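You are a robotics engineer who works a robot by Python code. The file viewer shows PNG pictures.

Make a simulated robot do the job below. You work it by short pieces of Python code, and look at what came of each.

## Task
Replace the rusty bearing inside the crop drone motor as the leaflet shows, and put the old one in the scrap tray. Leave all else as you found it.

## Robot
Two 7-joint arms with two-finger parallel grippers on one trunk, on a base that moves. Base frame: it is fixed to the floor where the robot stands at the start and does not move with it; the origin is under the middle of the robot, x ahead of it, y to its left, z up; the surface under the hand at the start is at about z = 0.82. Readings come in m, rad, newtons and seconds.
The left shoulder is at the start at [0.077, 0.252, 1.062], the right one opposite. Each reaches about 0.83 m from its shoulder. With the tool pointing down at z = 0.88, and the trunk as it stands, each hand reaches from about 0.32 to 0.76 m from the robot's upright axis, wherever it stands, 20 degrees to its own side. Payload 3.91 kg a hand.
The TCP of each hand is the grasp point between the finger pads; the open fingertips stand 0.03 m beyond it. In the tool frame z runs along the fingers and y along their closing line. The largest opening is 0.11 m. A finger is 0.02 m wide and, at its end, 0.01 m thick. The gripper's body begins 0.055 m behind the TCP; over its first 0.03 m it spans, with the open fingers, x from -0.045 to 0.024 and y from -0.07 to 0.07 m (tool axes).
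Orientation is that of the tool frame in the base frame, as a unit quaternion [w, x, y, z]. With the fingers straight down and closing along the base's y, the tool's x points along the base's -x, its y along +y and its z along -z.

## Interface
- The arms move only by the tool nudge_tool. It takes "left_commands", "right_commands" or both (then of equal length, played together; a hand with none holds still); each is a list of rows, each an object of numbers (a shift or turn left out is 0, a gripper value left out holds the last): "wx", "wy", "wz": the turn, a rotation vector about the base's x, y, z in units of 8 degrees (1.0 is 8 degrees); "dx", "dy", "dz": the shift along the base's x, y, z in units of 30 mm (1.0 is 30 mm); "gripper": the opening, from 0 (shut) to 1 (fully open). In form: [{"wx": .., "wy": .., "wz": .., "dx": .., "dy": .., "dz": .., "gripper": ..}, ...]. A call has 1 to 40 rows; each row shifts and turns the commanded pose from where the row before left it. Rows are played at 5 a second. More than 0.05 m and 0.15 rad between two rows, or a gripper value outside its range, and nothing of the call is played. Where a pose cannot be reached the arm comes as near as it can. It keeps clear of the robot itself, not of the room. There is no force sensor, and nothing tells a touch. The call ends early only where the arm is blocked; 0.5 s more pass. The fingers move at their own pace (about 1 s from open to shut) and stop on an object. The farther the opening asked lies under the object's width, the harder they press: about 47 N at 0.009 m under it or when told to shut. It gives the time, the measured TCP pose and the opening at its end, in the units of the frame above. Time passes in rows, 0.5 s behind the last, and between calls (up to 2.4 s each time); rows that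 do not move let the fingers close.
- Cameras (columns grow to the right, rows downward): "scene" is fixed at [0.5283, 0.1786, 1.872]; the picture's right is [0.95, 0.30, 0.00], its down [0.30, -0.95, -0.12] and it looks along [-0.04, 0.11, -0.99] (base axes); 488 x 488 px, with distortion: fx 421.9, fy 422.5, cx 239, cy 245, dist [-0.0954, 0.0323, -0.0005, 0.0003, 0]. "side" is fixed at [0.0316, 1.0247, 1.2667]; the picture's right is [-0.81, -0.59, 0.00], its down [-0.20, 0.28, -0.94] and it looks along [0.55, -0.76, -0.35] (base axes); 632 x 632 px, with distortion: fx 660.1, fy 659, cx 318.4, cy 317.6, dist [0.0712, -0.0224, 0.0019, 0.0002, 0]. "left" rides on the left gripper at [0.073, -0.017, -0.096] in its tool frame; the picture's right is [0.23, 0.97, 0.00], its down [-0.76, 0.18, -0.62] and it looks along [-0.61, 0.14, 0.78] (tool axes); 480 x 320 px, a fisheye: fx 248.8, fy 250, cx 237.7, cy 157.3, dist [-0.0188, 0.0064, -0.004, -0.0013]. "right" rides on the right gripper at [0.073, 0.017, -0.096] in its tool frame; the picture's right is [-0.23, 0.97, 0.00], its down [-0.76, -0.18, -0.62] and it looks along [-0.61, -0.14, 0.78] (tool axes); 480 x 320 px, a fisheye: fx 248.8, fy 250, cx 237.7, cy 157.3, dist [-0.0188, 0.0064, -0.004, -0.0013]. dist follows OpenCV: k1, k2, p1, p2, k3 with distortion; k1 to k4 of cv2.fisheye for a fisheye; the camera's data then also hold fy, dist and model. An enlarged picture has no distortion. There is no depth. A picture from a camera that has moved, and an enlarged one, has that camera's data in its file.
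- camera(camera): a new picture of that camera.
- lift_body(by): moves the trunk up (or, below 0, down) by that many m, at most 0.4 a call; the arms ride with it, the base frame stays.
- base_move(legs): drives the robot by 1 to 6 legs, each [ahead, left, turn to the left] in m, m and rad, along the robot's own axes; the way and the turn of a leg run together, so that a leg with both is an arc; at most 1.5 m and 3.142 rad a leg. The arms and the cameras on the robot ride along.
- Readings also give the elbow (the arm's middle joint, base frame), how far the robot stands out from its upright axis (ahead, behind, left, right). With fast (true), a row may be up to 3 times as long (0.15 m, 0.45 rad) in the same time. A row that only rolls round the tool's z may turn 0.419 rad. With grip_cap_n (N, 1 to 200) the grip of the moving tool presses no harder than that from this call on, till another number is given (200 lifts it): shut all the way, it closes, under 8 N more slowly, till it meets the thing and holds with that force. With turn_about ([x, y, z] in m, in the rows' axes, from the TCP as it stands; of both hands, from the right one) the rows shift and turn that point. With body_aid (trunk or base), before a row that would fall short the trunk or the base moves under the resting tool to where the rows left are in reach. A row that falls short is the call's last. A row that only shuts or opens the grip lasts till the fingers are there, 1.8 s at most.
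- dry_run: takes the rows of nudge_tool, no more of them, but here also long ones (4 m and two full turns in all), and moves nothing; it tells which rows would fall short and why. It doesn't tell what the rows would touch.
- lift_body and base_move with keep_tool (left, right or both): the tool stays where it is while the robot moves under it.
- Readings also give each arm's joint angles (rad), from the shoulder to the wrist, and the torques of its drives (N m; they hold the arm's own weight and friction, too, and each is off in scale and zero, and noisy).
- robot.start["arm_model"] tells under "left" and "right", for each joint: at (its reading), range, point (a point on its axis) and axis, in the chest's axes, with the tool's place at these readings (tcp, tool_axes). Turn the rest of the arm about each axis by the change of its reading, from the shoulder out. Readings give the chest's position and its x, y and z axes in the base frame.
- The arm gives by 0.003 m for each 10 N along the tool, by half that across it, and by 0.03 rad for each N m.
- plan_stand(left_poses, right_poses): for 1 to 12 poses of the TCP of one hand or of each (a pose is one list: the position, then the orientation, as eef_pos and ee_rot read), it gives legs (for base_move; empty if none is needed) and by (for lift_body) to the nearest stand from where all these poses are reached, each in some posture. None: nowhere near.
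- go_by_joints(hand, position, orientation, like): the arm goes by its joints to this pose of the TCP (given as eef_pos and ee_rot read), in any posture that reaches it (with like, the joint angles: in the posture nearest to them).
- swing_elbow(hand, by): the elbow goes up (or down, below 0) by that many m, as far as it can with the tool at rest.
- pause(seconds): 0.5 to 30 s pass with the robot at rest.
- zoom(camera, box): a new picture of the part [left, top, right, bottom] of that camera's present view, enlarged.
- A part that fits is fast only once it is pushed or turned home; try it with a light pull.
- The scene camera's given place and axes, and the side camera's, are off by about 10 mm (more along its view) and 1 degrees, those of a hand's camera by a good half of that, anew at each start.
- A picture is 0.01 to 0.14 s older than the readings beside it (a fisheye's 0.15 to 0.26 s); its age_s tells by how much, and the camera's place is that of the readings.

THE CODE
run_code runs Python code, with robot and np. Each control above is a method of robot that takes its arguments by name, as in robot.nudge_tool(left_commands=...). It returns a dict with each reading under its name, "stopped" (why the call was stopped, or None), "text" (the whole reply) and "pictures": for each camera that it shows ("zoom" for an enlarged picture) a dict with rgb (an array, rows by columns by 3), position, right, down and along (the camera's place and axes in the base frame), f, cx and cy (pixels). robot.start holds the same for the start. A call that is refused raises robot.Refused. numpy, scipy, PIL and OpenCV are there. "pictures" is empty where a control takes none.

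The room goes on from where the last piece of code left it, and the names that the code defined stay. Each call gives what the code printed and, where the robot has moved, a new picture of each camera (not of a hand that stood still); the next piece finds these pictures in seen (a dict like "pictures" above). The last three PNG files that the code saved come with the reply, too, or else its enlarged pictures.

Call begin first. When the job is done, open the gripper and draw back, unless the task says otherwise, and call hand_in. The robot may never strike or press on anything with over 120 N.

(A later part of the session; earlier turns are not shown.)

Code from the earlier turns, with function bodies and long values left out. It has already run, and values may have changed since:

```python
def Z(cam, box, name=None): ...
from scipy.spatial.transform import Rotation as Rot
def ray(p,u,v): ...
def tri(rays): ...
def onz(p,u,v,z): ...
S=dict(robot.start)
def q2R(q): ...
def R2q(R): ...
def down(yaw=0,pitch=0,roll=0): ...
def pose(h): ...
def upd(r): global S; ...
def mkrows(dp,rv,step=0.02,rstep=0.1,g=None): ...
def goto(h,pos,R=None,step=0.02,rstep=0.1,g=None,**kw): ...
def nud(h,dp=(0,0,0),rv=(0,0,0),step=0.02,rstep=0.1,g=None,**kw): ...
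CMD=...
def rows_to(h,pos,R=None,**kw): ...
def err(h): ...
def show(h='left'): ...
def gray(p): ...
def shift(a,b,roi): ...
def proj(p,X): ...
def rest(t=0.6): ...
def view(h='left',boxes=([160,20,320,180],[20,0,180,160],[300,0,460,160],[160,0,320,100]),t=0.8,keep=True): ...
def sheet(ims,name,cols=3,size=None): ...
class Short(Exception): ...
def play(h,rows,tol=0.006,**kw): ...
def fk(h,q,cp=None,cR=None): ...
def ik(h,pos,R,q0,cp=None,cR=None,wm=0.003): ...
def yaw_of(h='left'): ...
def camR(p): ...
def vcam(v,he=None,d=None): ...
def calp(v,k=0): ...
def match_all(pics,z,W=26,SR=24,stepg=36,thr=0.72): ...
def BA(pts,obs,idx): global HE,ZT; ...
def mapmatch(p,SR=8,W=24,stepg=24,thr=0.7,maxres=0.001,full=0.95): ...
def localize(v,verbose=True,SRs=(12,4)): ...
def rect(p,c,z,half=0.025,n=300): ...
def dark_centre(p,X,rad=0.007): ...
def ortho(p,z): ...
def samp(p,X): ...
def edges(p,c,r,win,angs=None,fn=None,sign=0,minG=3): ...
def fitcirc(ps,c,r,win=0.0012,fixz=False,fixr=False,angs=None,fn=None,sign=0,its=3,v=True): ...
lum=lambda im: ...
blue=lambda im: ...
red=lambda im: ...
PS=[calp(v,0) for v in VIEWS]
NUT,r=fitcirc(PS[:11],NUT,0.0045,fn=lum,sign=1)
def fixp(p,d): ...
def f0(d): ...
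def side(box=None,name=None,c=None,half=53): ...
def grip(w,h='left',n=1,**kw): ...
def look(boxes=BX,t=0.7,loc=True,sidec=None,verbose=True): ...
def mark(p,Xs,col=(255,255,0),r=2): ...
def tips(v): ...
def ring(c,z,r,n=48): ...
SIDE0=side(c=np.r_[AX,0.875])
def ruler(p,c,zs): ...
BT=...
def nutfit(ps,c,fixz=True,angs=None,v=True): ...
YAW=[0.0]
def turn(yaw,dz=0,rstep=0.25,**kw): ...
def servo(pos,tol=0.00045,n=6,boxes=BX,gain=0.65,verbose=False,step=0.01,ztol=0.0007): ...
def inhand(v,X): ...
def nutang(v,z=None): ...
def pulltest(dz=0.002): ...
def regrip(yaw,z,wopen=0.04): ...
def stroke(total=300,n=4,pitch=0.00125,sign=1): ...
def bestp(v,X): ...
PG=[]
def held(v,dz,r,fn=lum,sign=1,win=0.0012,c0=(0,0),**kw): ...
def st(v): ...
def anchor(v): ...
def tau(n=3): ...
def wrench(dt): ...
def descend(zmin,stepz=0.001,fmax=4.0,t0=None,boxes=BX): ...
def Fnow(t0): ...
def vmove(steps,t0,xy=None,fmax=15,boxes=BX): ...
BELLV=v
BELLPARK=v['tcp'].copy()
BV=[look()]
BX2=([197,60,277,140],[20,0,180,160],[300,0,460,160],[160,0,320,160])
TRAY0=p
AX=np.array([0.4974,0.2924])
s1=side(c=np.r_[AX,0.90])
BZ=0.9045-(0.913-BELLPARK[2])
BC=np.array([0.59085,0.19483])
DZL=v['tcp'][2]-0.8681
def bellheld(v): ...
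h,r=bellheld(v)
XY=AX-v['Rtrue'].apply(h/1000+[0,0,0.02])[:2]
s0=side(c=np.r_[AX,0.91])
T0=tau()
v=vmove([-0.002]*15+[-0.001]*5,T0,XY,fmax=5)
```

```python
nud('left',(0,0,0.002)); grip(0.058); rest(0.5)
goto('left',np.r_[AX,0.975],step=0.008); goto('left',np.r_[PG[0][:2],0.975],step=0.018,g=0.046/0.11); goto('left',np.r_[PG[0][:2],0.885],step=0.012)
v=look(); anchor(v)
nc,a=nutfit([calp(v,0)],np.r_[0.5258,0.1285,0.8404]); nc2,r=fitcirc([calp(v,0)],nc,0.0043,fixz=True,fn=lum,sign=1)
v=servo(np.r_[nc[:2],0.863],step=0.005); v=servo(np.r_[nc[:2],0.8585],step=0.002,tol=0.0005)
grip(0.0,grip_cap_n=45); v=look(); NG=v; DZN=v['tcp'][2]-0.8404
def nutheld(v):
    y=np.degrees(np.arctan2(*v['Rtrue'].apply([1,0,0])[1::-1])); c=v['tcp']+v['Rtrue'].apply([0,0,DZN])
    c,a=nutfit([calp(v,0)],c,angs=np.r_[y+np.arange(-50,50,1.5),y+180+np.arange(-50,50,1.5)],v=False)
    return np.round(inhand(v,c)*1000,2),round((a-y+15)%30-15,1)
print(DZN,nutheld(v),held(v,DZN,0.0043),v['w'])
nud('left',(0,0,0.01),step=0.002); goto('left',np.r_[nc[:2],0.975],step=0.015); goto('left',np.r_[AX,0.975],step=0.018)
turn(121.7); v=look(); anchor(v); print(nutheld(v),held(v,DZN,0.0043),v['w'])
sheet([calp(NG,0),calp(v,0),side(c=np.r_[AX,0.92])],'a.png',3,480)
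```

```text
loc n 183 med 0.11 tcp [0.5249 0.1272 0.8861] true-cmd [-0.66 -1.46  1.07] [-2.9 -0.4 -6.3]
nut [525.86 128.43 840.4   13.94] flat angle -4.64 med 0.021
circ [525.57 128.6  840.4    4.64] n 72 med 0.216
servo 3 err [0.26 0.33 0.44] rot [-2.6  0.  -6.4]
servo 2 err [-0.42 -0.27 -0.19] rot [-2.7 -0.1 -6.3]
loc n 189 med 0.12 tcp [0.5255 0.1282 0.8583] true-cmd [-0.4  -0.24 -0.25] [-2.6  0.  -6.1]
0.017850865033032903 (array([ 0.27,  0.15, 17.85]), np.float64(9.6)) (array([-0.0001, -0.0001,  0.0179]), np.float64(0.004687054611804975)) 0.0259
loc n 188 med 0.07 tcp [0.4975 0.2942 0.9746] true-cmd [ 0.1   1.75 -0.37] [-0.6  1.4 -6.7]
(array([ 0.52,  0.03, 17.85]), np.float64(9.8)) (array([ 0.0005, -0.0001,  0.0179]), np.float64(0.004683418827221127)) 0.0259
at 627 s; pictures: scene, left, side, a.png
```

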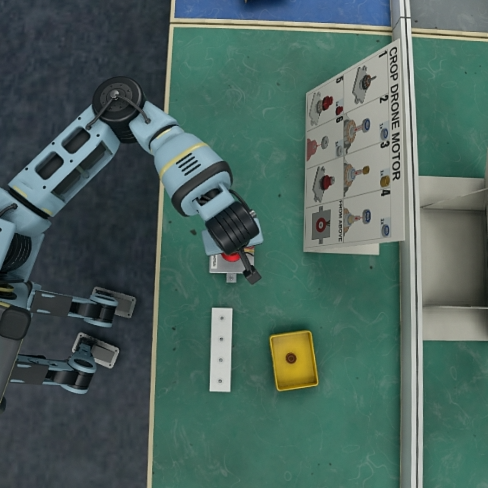

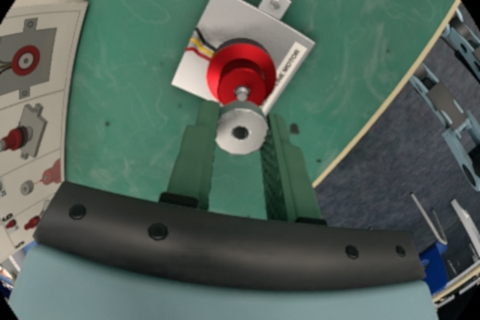

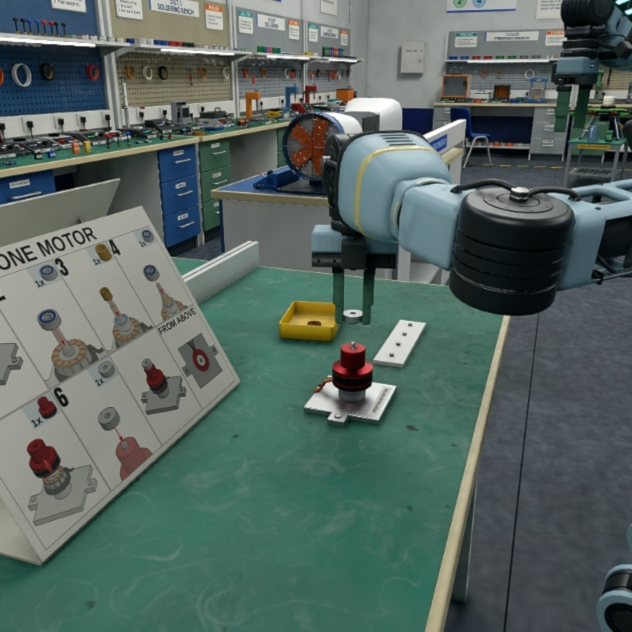

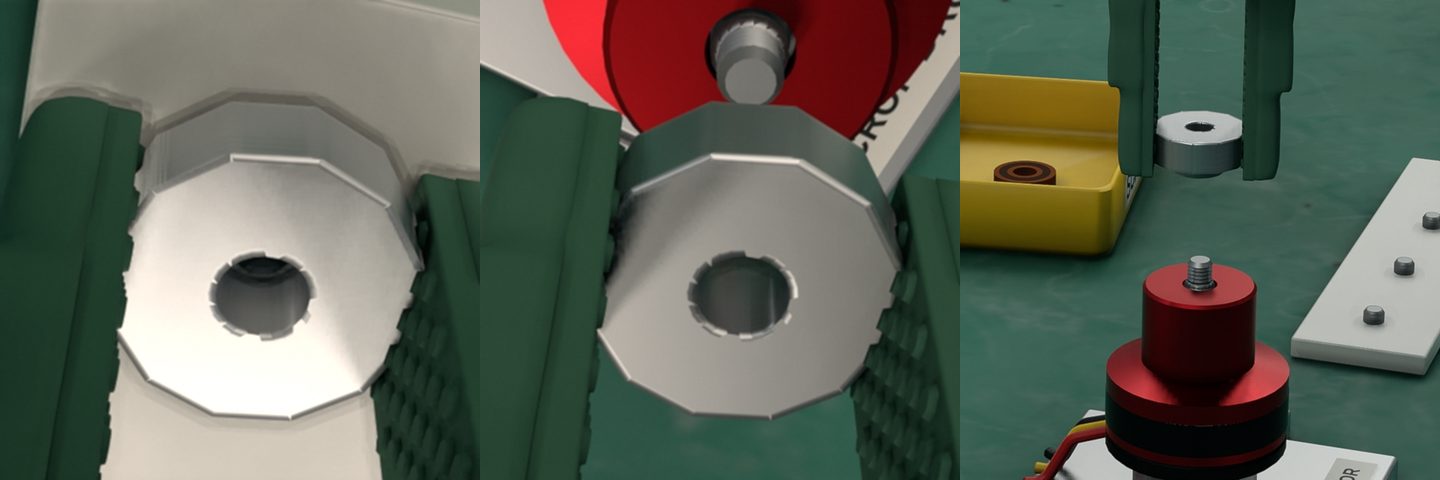

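```python
HN=np.array([0.0004,0.0,DZN+0.013])
XY=AX-v['Rtrue'].apply(HN)[:2]; print(XY)
v=servo(np.r_[XY,0.948],step=0.005,tol=0.00035); T0=tau()
v=vmove([-0.0015,-0.0015]+[-0.001]*6,T0,XY,fmax=4)
print(nutheld(v),'nut top',v['tcp'][2]-DZN)
sheet([calp(v,0),side(c=np.r_[AX,0.91])],'a.png',2)
```

```text
[0.4972 0.2928]
servo 5 err [-0.36 -0.47 -0.15] rot [-0.2  1.4 -7.1]
  tcp [496.69 293.17 946.28] true-cmd [-0.55  0.41 -0.22] F [ 0.1 -0.4  0.4] M [ 0.07  0.04 -0.01] w 0.0259
  tcp [496.97 292.17 945.22] true-cmd [-0.26 -0.59  0.22] F [0.  0.1 0. ] M [-0.04  0.02 -0.02] w 0.0259
  tcp [497.   292.3  944.19] true-cmd [-0.24 -0.46  0.19] F [ 0.8 -0.3  0.1] M [ 0.08  0.13 -0.03] w 0.0262
  tcp [497.02 292.68 942.67] true-cmd [-0.21 -0.08 -0.33] F [ 1.5 -1.9  0.4] M [-0.13  0.22 -0.06] w 0.0255
  tcp [496.94 292.65 942.65] true-cmd [-0.29 -0.11  0.65] F [ 2.7 -0.1  2.7] M [ 0.08 -0.13 -0.05] w 0.0255
  tcp [496.99 292.62 942.64] true-cmd [-0.24 -0.14  1.64] F [ 0.4 -1.   5. ] M [ 0.09  0.02 -0.01] w 0.0255
force limit
(array([ 0.4 ,  0.04, 17.85]), np.float64(12.0)) nut top 0.9247862681346634
at 645 s; pictures: scene, left, side, a.png
```

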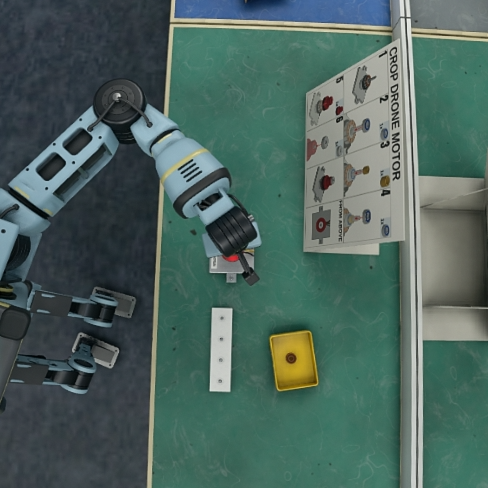

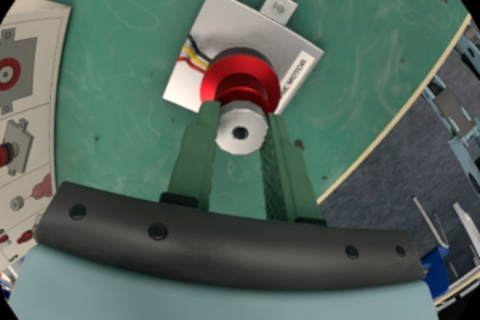

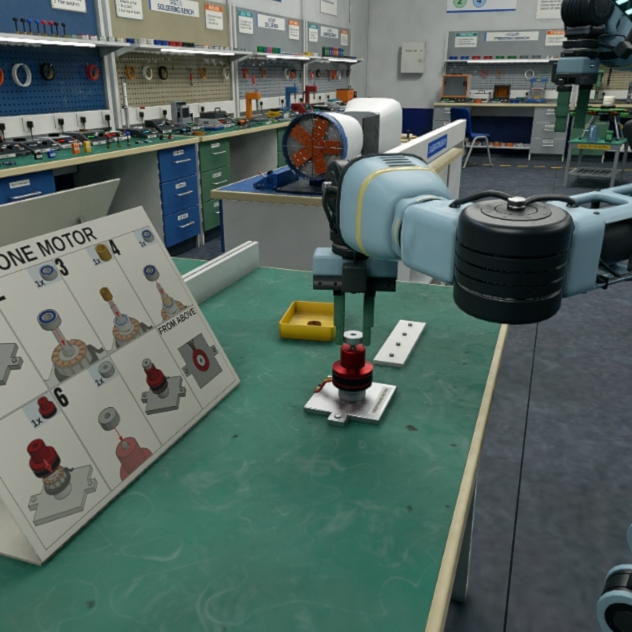

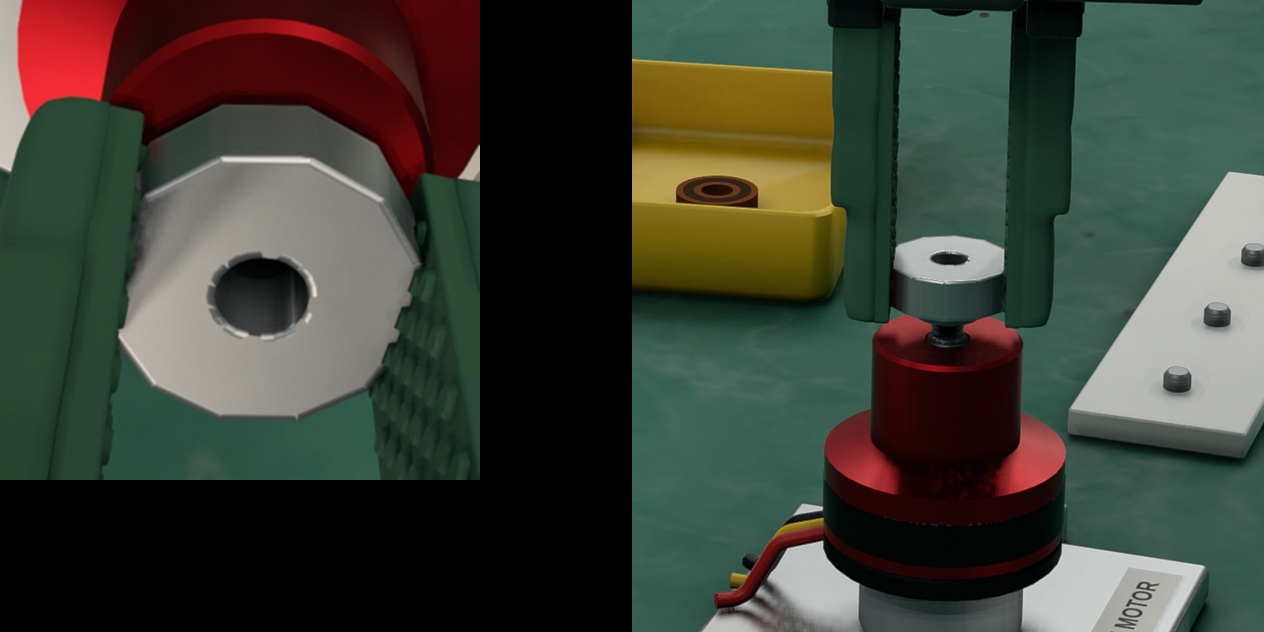

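```python
def screw(deg,n,ecc=(0,0),pitch=0.00125,rstep=0.12,tmax=0.3,verbose=True):
    t7=[]
    for i in range(n):
        d=deg/n; e=np.array([ecc[0],ecc[1],0.]); R0=CMD['left'][1]; R1=Rot.from_euler('z',d,degrees=True)*R0
        dp=R0.apply(e)-R1.apply(e); dp[2]=pitch*d/360
        YAW[0]+=d; nud('left',dp,(0,0,np.radians(d)),rstep=rstep); v=look(verbose=False,t=0.5)
        ry=(v['Rtrue']*v['R'].inv()).as_rotvec()[2]; F=wrench(np.array(S['left_joint torques'])-T0)
        print('  yaw',round(YAW[0],1),'tcp',np.round(v['tcp']*1000,2),'top',round((v['tcp'][2]-DZN)*1000,2),'F',np.round(F[:3],1),'lag',round(ry*1000,1),'t7',S['left_joint torques'][6],'w',v['w'],'nut',nutheld(v)[1])
        if abs(S['left_joint torques'][6]+0.11)>tmax: print('torque limit'); break
    return v
v=screw(-60,2,ecc=(0.0004,0)); v=screw(-240,4,ecc=(0.0004,0))
sheet([calp(v,0),side(c=np.r_[AX,0.91])],'a.png',2)
```

```text
yaw 91.7 tcp [497.18 293.08 942.35] top 924.5 F [-0.5 -0.9  4. ] lag -7.9 t7 -0.13 w 0.0245 nut -9.1
  yaw 61.7 tcp [497.51 293.06 942.25] top 924.4 F [ 4.  -0.3  3.7] lag -9.6 t7 -0.15 w 0.0244 nut -9.0
  yaw 1.7 tcp [497.84 292.49 941.97] top 924.12 F [ 1.7 -0.7  6.1] lag -8.8 t7 -0.15 w 0.0244 nut -7.9
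  yaw -58.3 tcp [497.67 291.96 941.77] top 923.92 F [-0.4 -3.5  6.1] lag -6.1 t7 -0.18 w 0.0244 nut -8.5
  yaw -118.3 tcp [497.03 291.69 941.5 ] top 923.65 F [1.1 0.4 3.8] lag -9.4 t7 -0.14 w 0.0244 nut -8.1
  yaw -178.3 tcp [496.82 292.41 941.35] top 923.49 F [-1.5 -0.8  1.3] lag -11.0 t7 -0.1 w 0.0244 nut -7.9
at 659 s; pictures: scene, left, side, a.png
```

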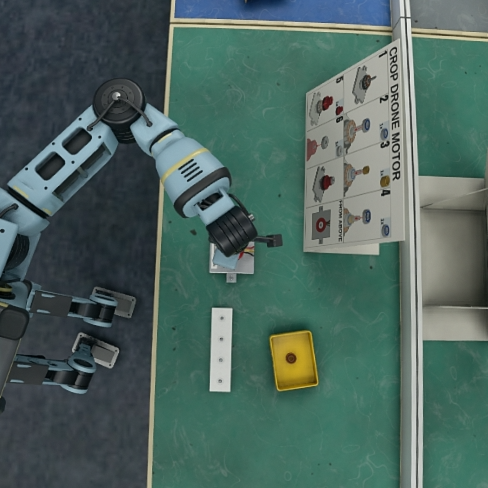

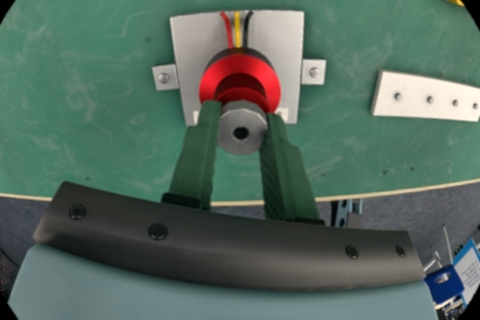

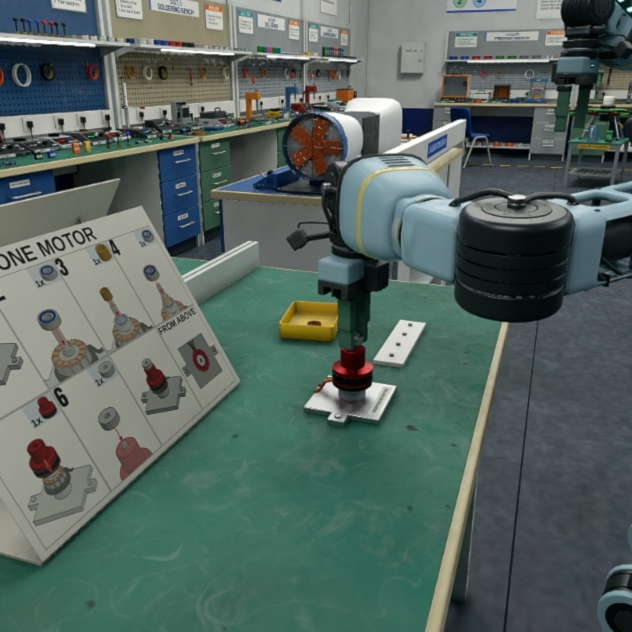

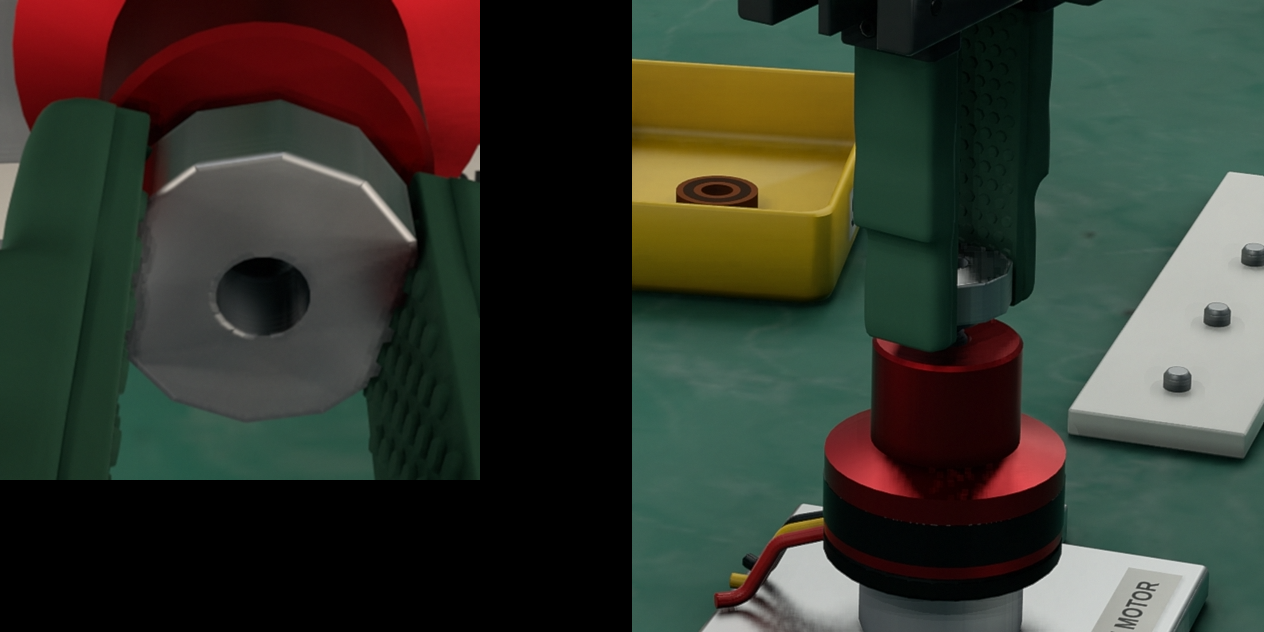

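```python
v=screw(-10,1,ecc=(0.0004,0)); TOPZ=v['tcp'][2]-DZN
free,a,b=pulltest(0.003); nud('left',(0,0,-0.002))
def regrip2(yaw,topz,cap=45):
    global DZN,T0
    grip(0.04); rest(0.5); turn(yaw,rstep=0.4)
    v=servo(np.r_[AX,topz+0.0182],tol=0.0005); T0=tau()
    grip(0.0,grip_cap_n=cap); v=look(verbose=False); DZN=v['tcp'][2]-topz
    print('regrip',v['w'],nutheld(v)); return v
if not free:
    for k in range(2):
        v=regrip2(YAW[0]+315,TOPZ); e=nutheld(v)[0]/1000
        nud('left',(0,0,-0.0005))
        v=screw(-315,5,ecc=e[:2]*0.5); TOPZ=v['tcp'][2]-DZN
sheet([calp(v,0),side(c=np.r_[AX,0.91])],'a.png',2)
```

```text
yaw -188.3 tcp [496.82 292.44 941.26] top 923.41 F [-2.6 -1.4  0.9] lag -11.1 t7 -0.15 w 0.0244 nut -8.8
pull: rise mm -0.01 z 941.3
servo 1 err [ 0.17  0.19 -0.24] rot [ 1.3  1.6 -8.3]
regrip 0.0247 (array([-0.21,  0.09, 17.99]), np.float64(7.1))
  yaw 63.7 tcp [497.25 292.31 941.22] top 923.23 F [-3.3 -2.5 -0.5] lag -10.8 t7 -0.14 w 0.0247 nut 7.3
  yaw 0.7 tcp [497.26 292.39 940.91] top 922.93 F [-4.1 -0.3 -0. ] lag -8.3 t7 -0.16 w 0.0247 nut 7.3
  yaw -62.3 tcp [497.43 292.52 940.7 ] top 922.71 F [-3.3 -1.3 -1.5] lag -13.1 t7 -0.11 w 0.0247 nut 7.2
  yaw -125.3 tcp [497.38 292.42 940.48] top 922.49 F [-3.3 -0.6 -0.2] lag -11.9 t7 -0.11 w 0.0247 nut 7.3
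  yaw -188.3 tcp [497.47 292.27 940.26] top 922.27 F [-2.8  0.7  0.1] lag -9.2 t7 -0.07 w 0.0247 nut 7.3
servo 1 err [ 0.04 -0.04  0.15] rot [-2.8 -0.5 -5.1]
regrip 0.0247 (array([-0.43,  0.13, 18.39]), np.float64(-7.7))
  yaw 63.7 tcp [497.22 292.18 940.47] top 922.07 F [-2.6 -0.7  4.5] lag -6.2 t7 -0.17 w 0.0247 nut -8.3
  yaw 0.7 tcp [497.08 292.31 940.19] top 921.8 F [-0.   1.7  2.7] lag -8.7 t7 -0.15 w 0.0247 nut -7.6
  yaw -62.3 tcp [497.25 292.57 940.  ] top 921.6 F [2.3 2.9 0.8] lag -9.3 t7 -0.13 w 0.0247 nut -8.1
  yaw -125.3 tcp [497.57 292.4  939.75] top 921.36 F [-2.5  1.8 -1. ] lag -10.8 t7 -0.14 w 0.0247 nut -7.6
  yaw -188.3 tcp [497.51 292.16 939.52] top 921.13 F [-0.9 -1.  -6. ] lag -9.5 t7 -0.1 w 0.0247 nut -7.9
at 710 s; pictures: scene, left, side, a.png
```

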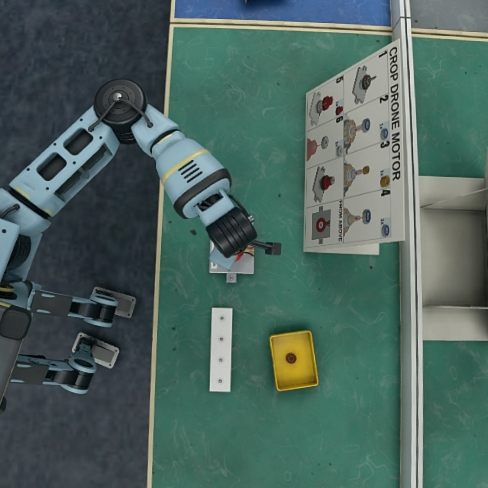

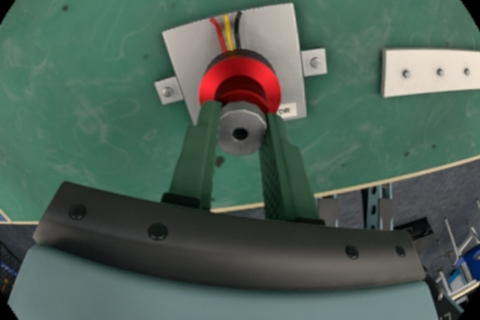

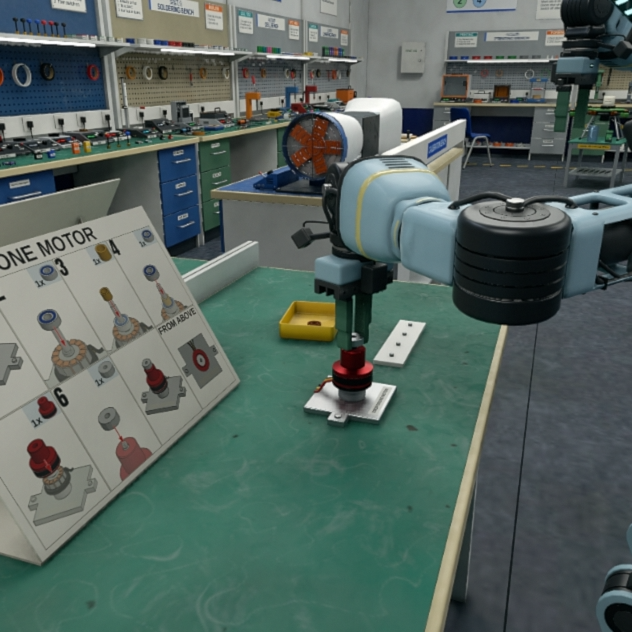

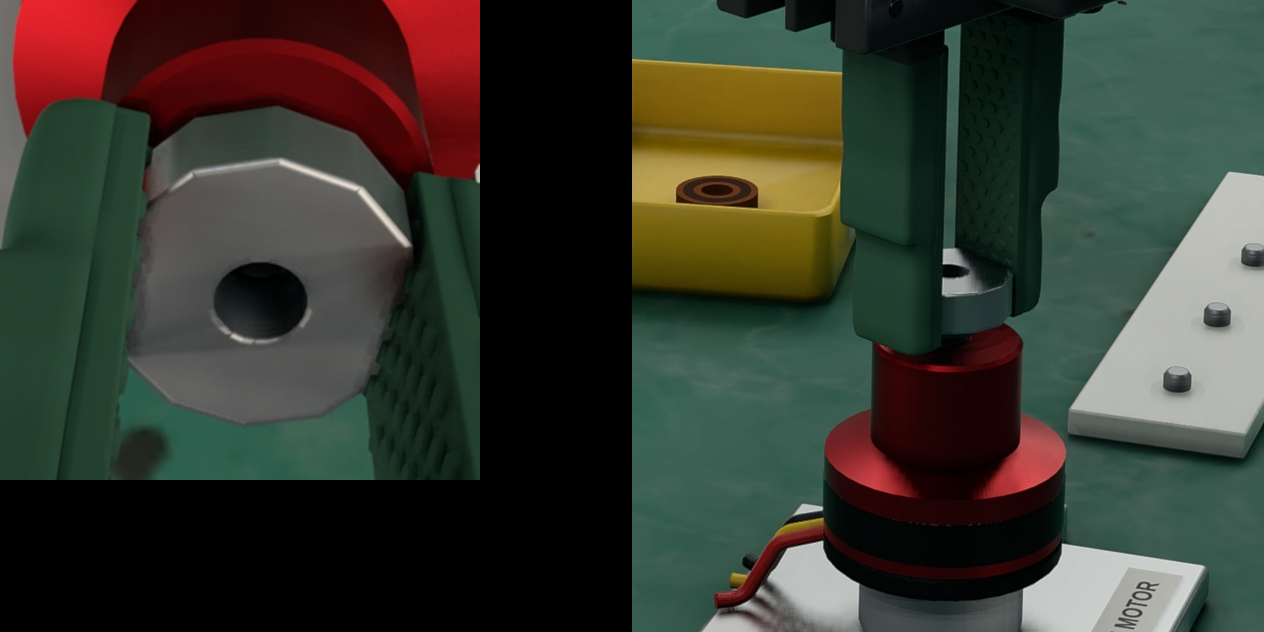

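```python
TOPZ=0.92154
v=regrip2(YAW[0]+315,TOPZ); nud('left',(0,0,-0.0005))
v=screw(-315,7,tmax=0.2); TOPZ=v['tcp'][2]-DZN
if abs(S['left_joint torques'][6]+0.11)<0.2:
    v=regrip2(YAW[0]+315,TOPZ); nud('left',(0,0,-0.0005))
    v=screw(-120,4,tmax=0.15)
    if abs(S['left_joint torques'][6]+0.11)<0.15: v=screw(-120,20,tmax=0.15,rstep=0.06)
sheet([calp(v,0),side(c=np.r_[AX,0.91])],'a.png',2)
```

```text
servo 5 err [ 1.08 -0.01 -0.34] rot [ 3.5  1.4 -8.4]
regrip 0.025 (array([-0.42,  0.01, 17.92]), np.float64(7.1))
  yaw 81.7 tcp [497.18 291.97 939.38] top 921.46 F [-2.1 -3.1  0.1] lag -10.8 t7 -0.17 w 0.025 nut 6.9
  yaw 36.7 tcp [496.84 292.27 939.12] top 921.21 F [-1.2 -3.1 -1.7] lag -7.8 t7 -0.12 w 0.025 nut 6.8
  yaw -8.3 tcp [496.89 292.54 938.99] top 921.07 F [-3.6 -0.   0.2] lag -8.3 t7 -0.16 w 0.025 nut 7.5
  yaw -53.3 tcp [497.3  292.86 938.79] top 920.87 F [-4.6 -2.4  0.3] lag -9.7 t7 -0.15 w 0.025 nut 7.3
  yaw -98.3 tcp [497.64 292.78 938.62] top 920.71 F [-3.5 -0.9  0.1] lag -4.8 t7 -0.18 w 0.025 nut 7.2
  yaw -143.3 tcp [497.75 292.54 938.55] top 920.64 F [-2.8 -2.6 -0.2] lag -9.5 t7 -0.13 w 0.025 nut 7.4
  yaw -188.3 tcp [497.83 292.18 938.31] top 920.39 F [-4.7 -0.7 -0.4] lag -13.6 t7 -0.16 w 0.025 nut 7.4
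servo 2 err [-0.38 -0.06 -0.59] rot [-0.3  2.  -9. ]
regrip 0.0247 (array([ 0.24,  0.05, 17.53]), np.float64(-8.0))
  yaw 96.7 tcp [497.28 292.69 937.83] top 920.3 F [-1.4 -2.9  2.5] lag -10.1 t7 -0.17 w 0.0247 nut -7.9
  yaw 66.7 tcp [497.28 292.62 937.71] top 920.18 F [ 0.8 -2.1  2.5] lag -12.7 t7 -0.12 w 0.0247 nut -8.2
  yaw 36.7 tcp [497.43 292.71 937.56] top 920.03 F [ 1.  -2.6 -0.1] lag -10.1 t7 -0.14 w 0.0247 nut -7.7
  yaw 6.7 tcp [497.48 292.48 937.47] top 919.94 F [ 0.2 -1.7 -0.1] lag -11.5 t7 -0.1 w 0.0247 nut -7.6
  yaw 0.7 tcp [497.47 292.45 937.45] top 919.92 F [ 0.5 -1.8  2.4] lag -9.7 t7 -0.17 w 0.0247 nut -7.6
  yaw -5.3 tcp [497.53 292.4  937.42] top 919.89 F [ 1.1 -1.5  0.4] lag -10.7 t7 -0.13 w 0.0247 nut -7.4
  yaw -11.3 tcp [497.53 292.42 937.45] top 919.92 F [ 0.3 -2.2 -0.4] lag -11.0 t7 -0.16 w 0.0247 nut -7.7
  yaw -17.3 tcp [497.58 292.41 937.45] top 919.91 F [ 0.5 -2.7  0.3] lag -10.7 t7 -0.15 w 0.0247 nut -7.6
  yaw -23.3 tcp [497.55 292.35 937.4 ] top 919.86 F [ 1.  -2.   0.7] lag -12.0 t7 -0.17 w 0.0247 nut -7.6
  yaw -29.3 tcp [497.54 292.38 937.33] top 919.8 F [ 1.1 -4.3  0. ] lag -14.7 t7 -0.14 w 0.0247 nut -7.7
  yaw -35.3 tcp [497.45 292.35 937.36] top 919.83 F [-0.3 -3.7  0.2] lag -11.4 t7 -0.12 w 0.0247 nut -7.7
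  yaw -41.3 tcp [497.54 292.36 937.33] top 919.8 F [-0.  -4.6  0.2] lag -15.1 t7 -0.09 w 0.0247 nut -7.7
  yaw -47.3 tcp [497.56 292.35 937.28] top 919.74 F [-1.8 -4.5 -0.2] lag -9.4 t7 -0.15 w 0.0247 nut -7.7
  yaw -53.3 tcp [497.5  292.3  937.23] top 919.7 F [ 1.5 -2.6  0.9] lag -8.8 t7 -0.29 w 0.0247 nut -7.8
torque limit
at 770 s; pictures: scene, left, side, a.png
```

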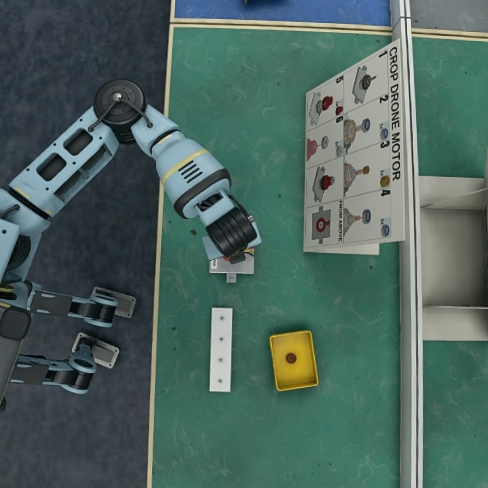

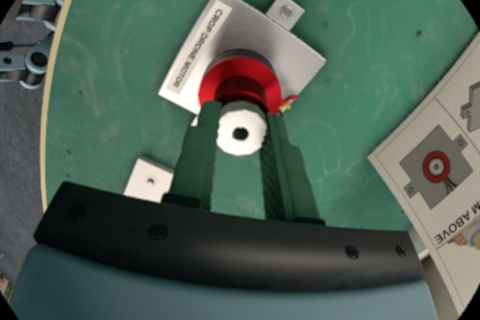

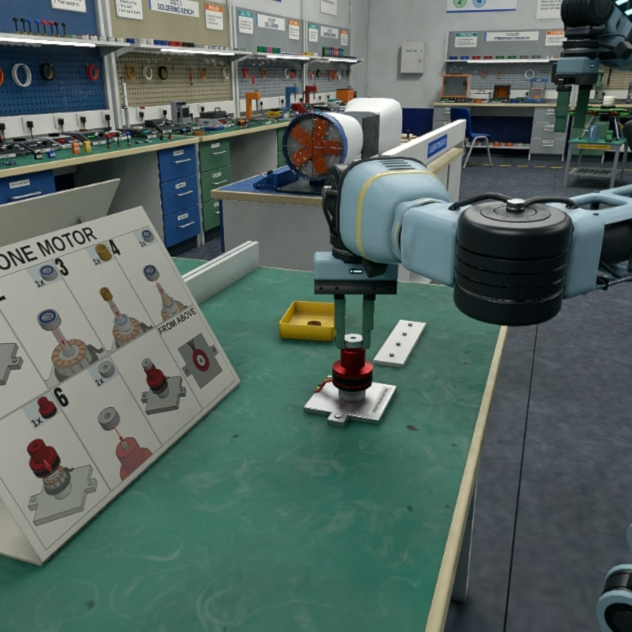

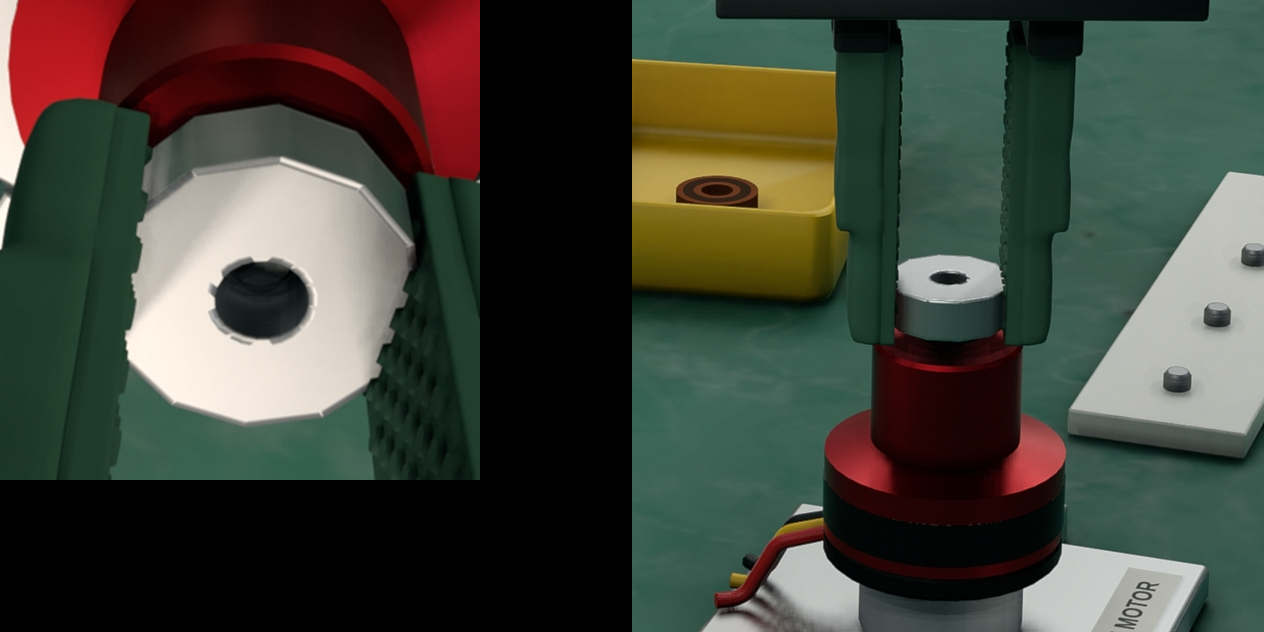

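```python
v=screw(-45,15,tmax=0.45,rstep=0.03)
print(tau())
sheet([calp(v,0),side(c=np.r_[AX,0.91])],'a.png',2)
```

```text
yaw -56.3 tcp [497.49 292.26 937.24] top 919.71 F [-0.1 -2.9 -0.1] lag -5.4 t7 -0.26 w 0.0247 nut -7.7
  yaw -59.3 tcp [497.53 292.22 937.21] top 919.68 F [-1.3 -1.7  0. ] lag -5.2 t7 -0.33 w 0.0247 nut -7.6
  yaw -62.3 tcp [497.47 292.22 937.24] top 919.71 F [ 0.3 -2.6 -0.7] lag -1.6 t7 -0.36 w 0.0247 nut -7.7
  yaw -65.3 tcp [497.5  292.27 937.22] top 919.69 F [ 0.1 -2.4 -0.5] lag -1.7 t7 -0.35 w 0.0247 nut -7.6
  yaw -68.3 tcp [497.49 292.32 937.23] top 919.69 F [ 0.8 -3.6 -0.1] lag 0.9 t7 -0.42 w 0.0247 nut -7.4
  yaw -71.3 tcp [497.43 292.36 937.16] top 919.63 F [-1.5 -3.8 -0.1] lag 2.8 t7 -0.43 w 0.0247 nut -7.4
  yaw -74.3 tcp [497.53 292.68 937.24] top 919.71 F [-1.5 -2.8  0.7] lag 12.7 t7 -0.7 w 0.0248 nut -5.3
torque limit
[16.16    2.2333  8.71    0.1133 -1.0067  0.1567 -0.6867]
at 779 s; pictures: scene, left, side, a.png
```

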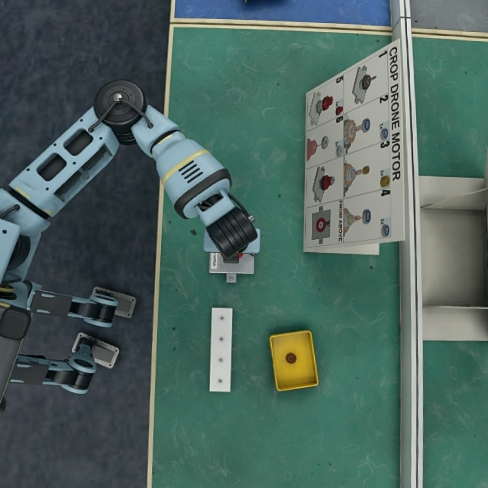

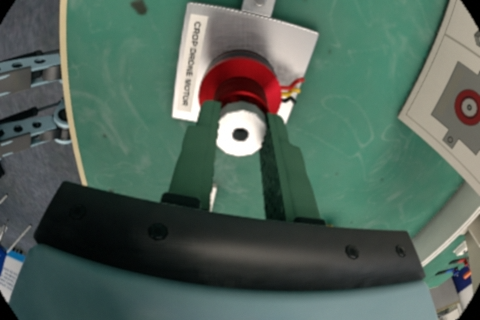

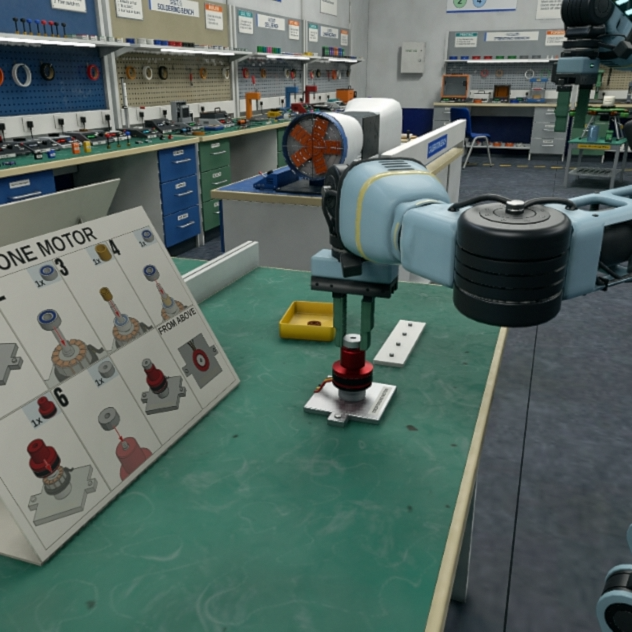

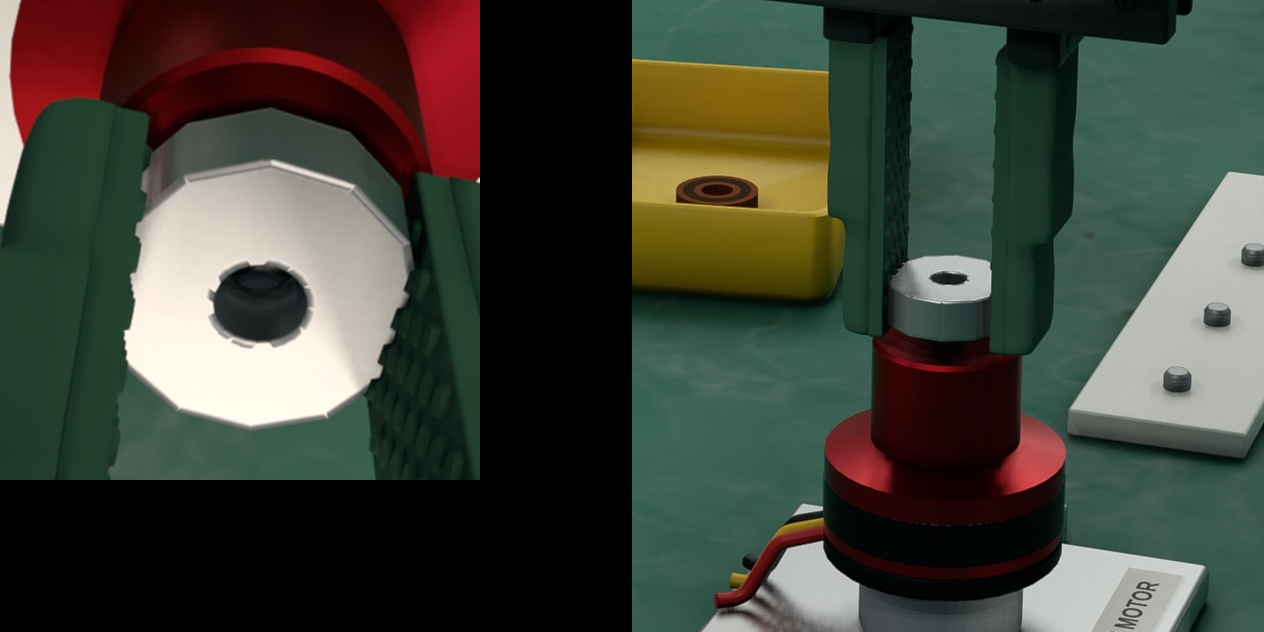

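```python
grip(0.05); rest(0.6)
goto('left',np.r_[AX,0.99],step=0.008)
FVs=[]
for y in (-74.3,10,-170):
    turn(y); FVs.append(look(BX2))
turn(0)
ps=[calp(v,0) for v in FVs]
nutfit(ps,np.r_[AX,0.9198],fixz=False); print('first:'); nutfit(PS[:11],NUT,fixz=False)
BT2,r=fitcirc([calp(v,3) for v in FVs],np.r_[AX,0.875],0.0287,win=0.002,fn=red,sign=-1,angs=lambda p:np.degrees(np.arctan2(*(p['position']-NUT)[1::-1]))+np.arange(-100,100,4)); print('first',BT)
grip(0.11); goto('left',(0.46,0.30,1.04),step=0.015); goto('left',(0.38,0.33,1.06),step=0.02)
s=side(c=np.r_[AX,0.875]); sheet([SIDE0,s],'a.png',2)
sheet([TRAY0,Z('scene',[200,290,330,420]),Z('scene',[192,210,274,292])],'b.png',3)
show()
```

```text
loc n 153 med 0.08 tcp [0.497  0.2936 0.991 ] true-cmd [-0.44  1.22  0.97] [-0.3  3.  -6.3]
loc n 187 med 0.09 tcp [0.4983 0.2942 0.9893] true-cmd [ 0.88  1.8  -0.7 ] [-0.8  2.2 -8. ]
loc n 220 med 0.12 tcp [0.4979 0.2935 0.9897] true-cmd [ 0.48  1.11 -0.26] [ -2.1   3.6 -12.6]
nut [497.28 292.41 919.89  14.32] flat angle 11.78 med 0.096
first:
nut [497.26 292.39 919.75  14.41] flat angle 1.67 med 0.096
circ [497.34 292.33 875.48  28.69] n 150 med 0.1
first [0.4974 0.2924 0.8751]
left t 796.0 cmd [0.38 0.33 1.06] ypr [-0.  0.  0.] err [-2.   1.5  1.2] [ 2.  2. -6.] w 0.1101 
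   q [ 1.983  1.595 -1.107  2.166  1.805 -1.902  0.611] tau [ 8.58  0.1   7.18 -1.35 -0.02 -0.03 -0.1 ]
at 796 s; pictures: scene, left, side, a.png, b.png
```

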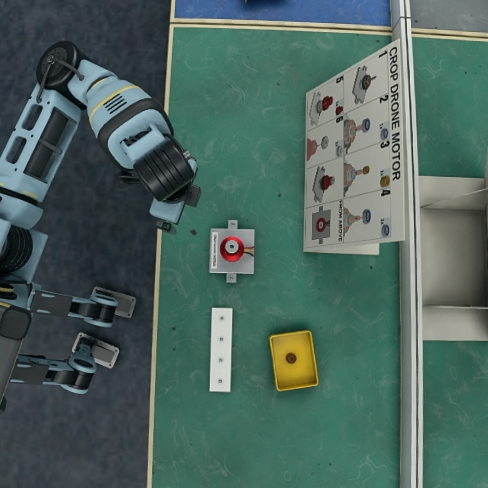

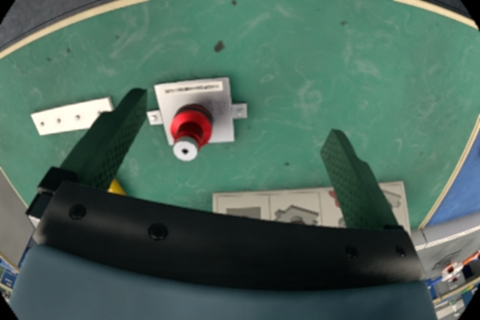

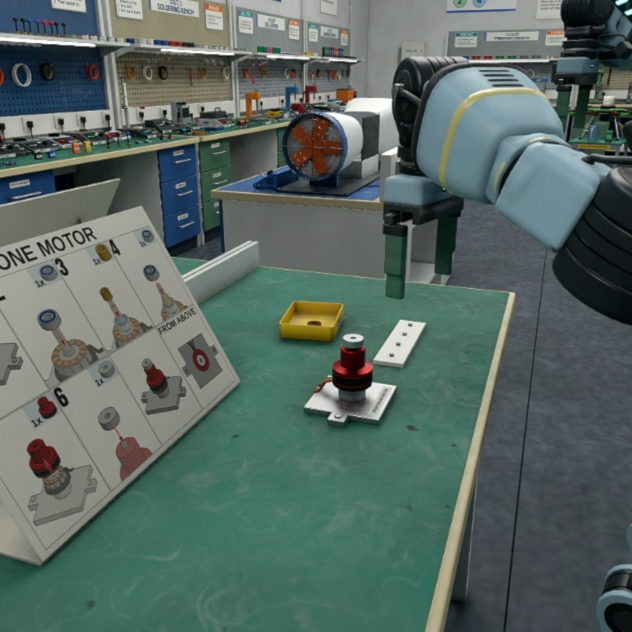

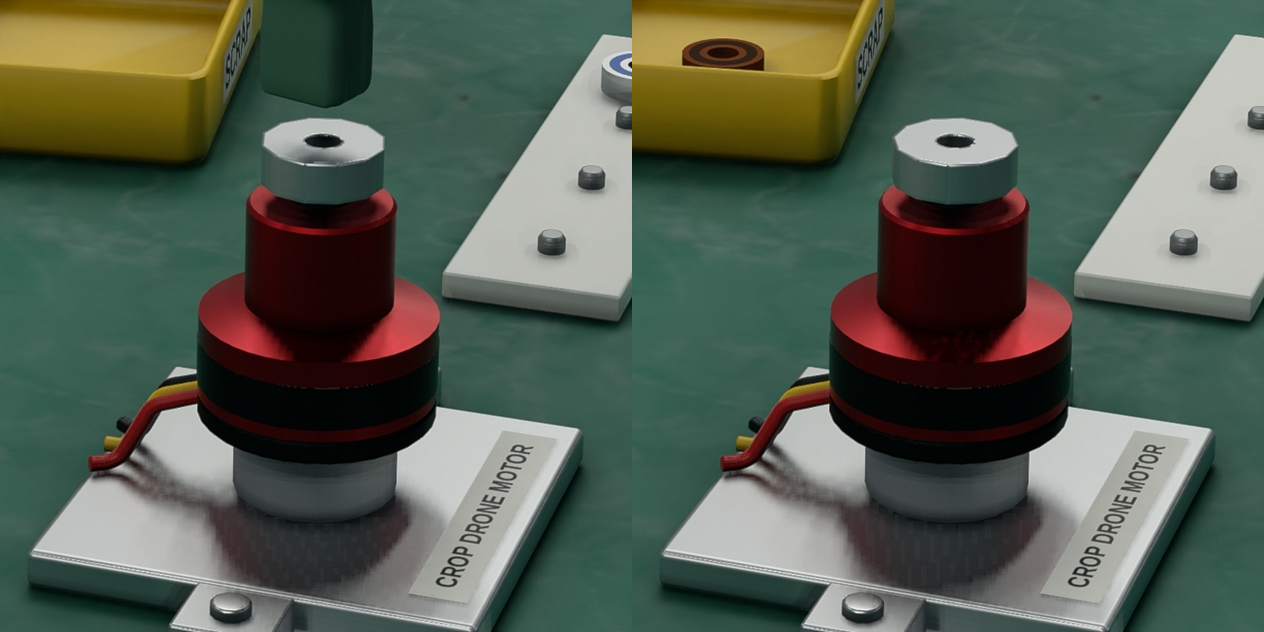

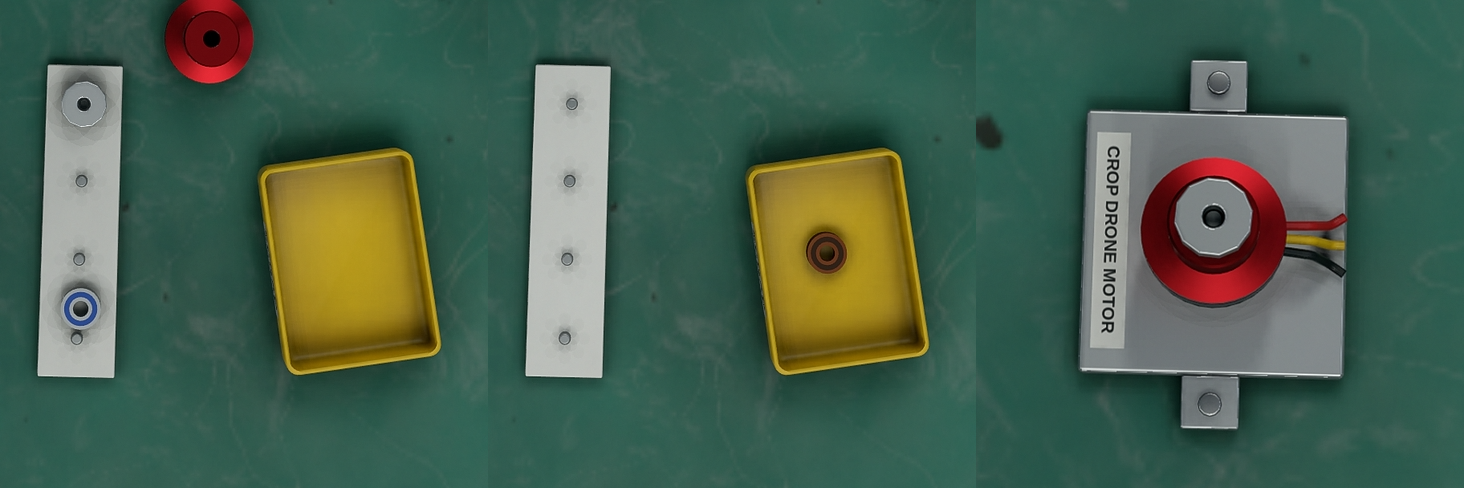

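Request:
hand_in()

```text
Handed in.
```

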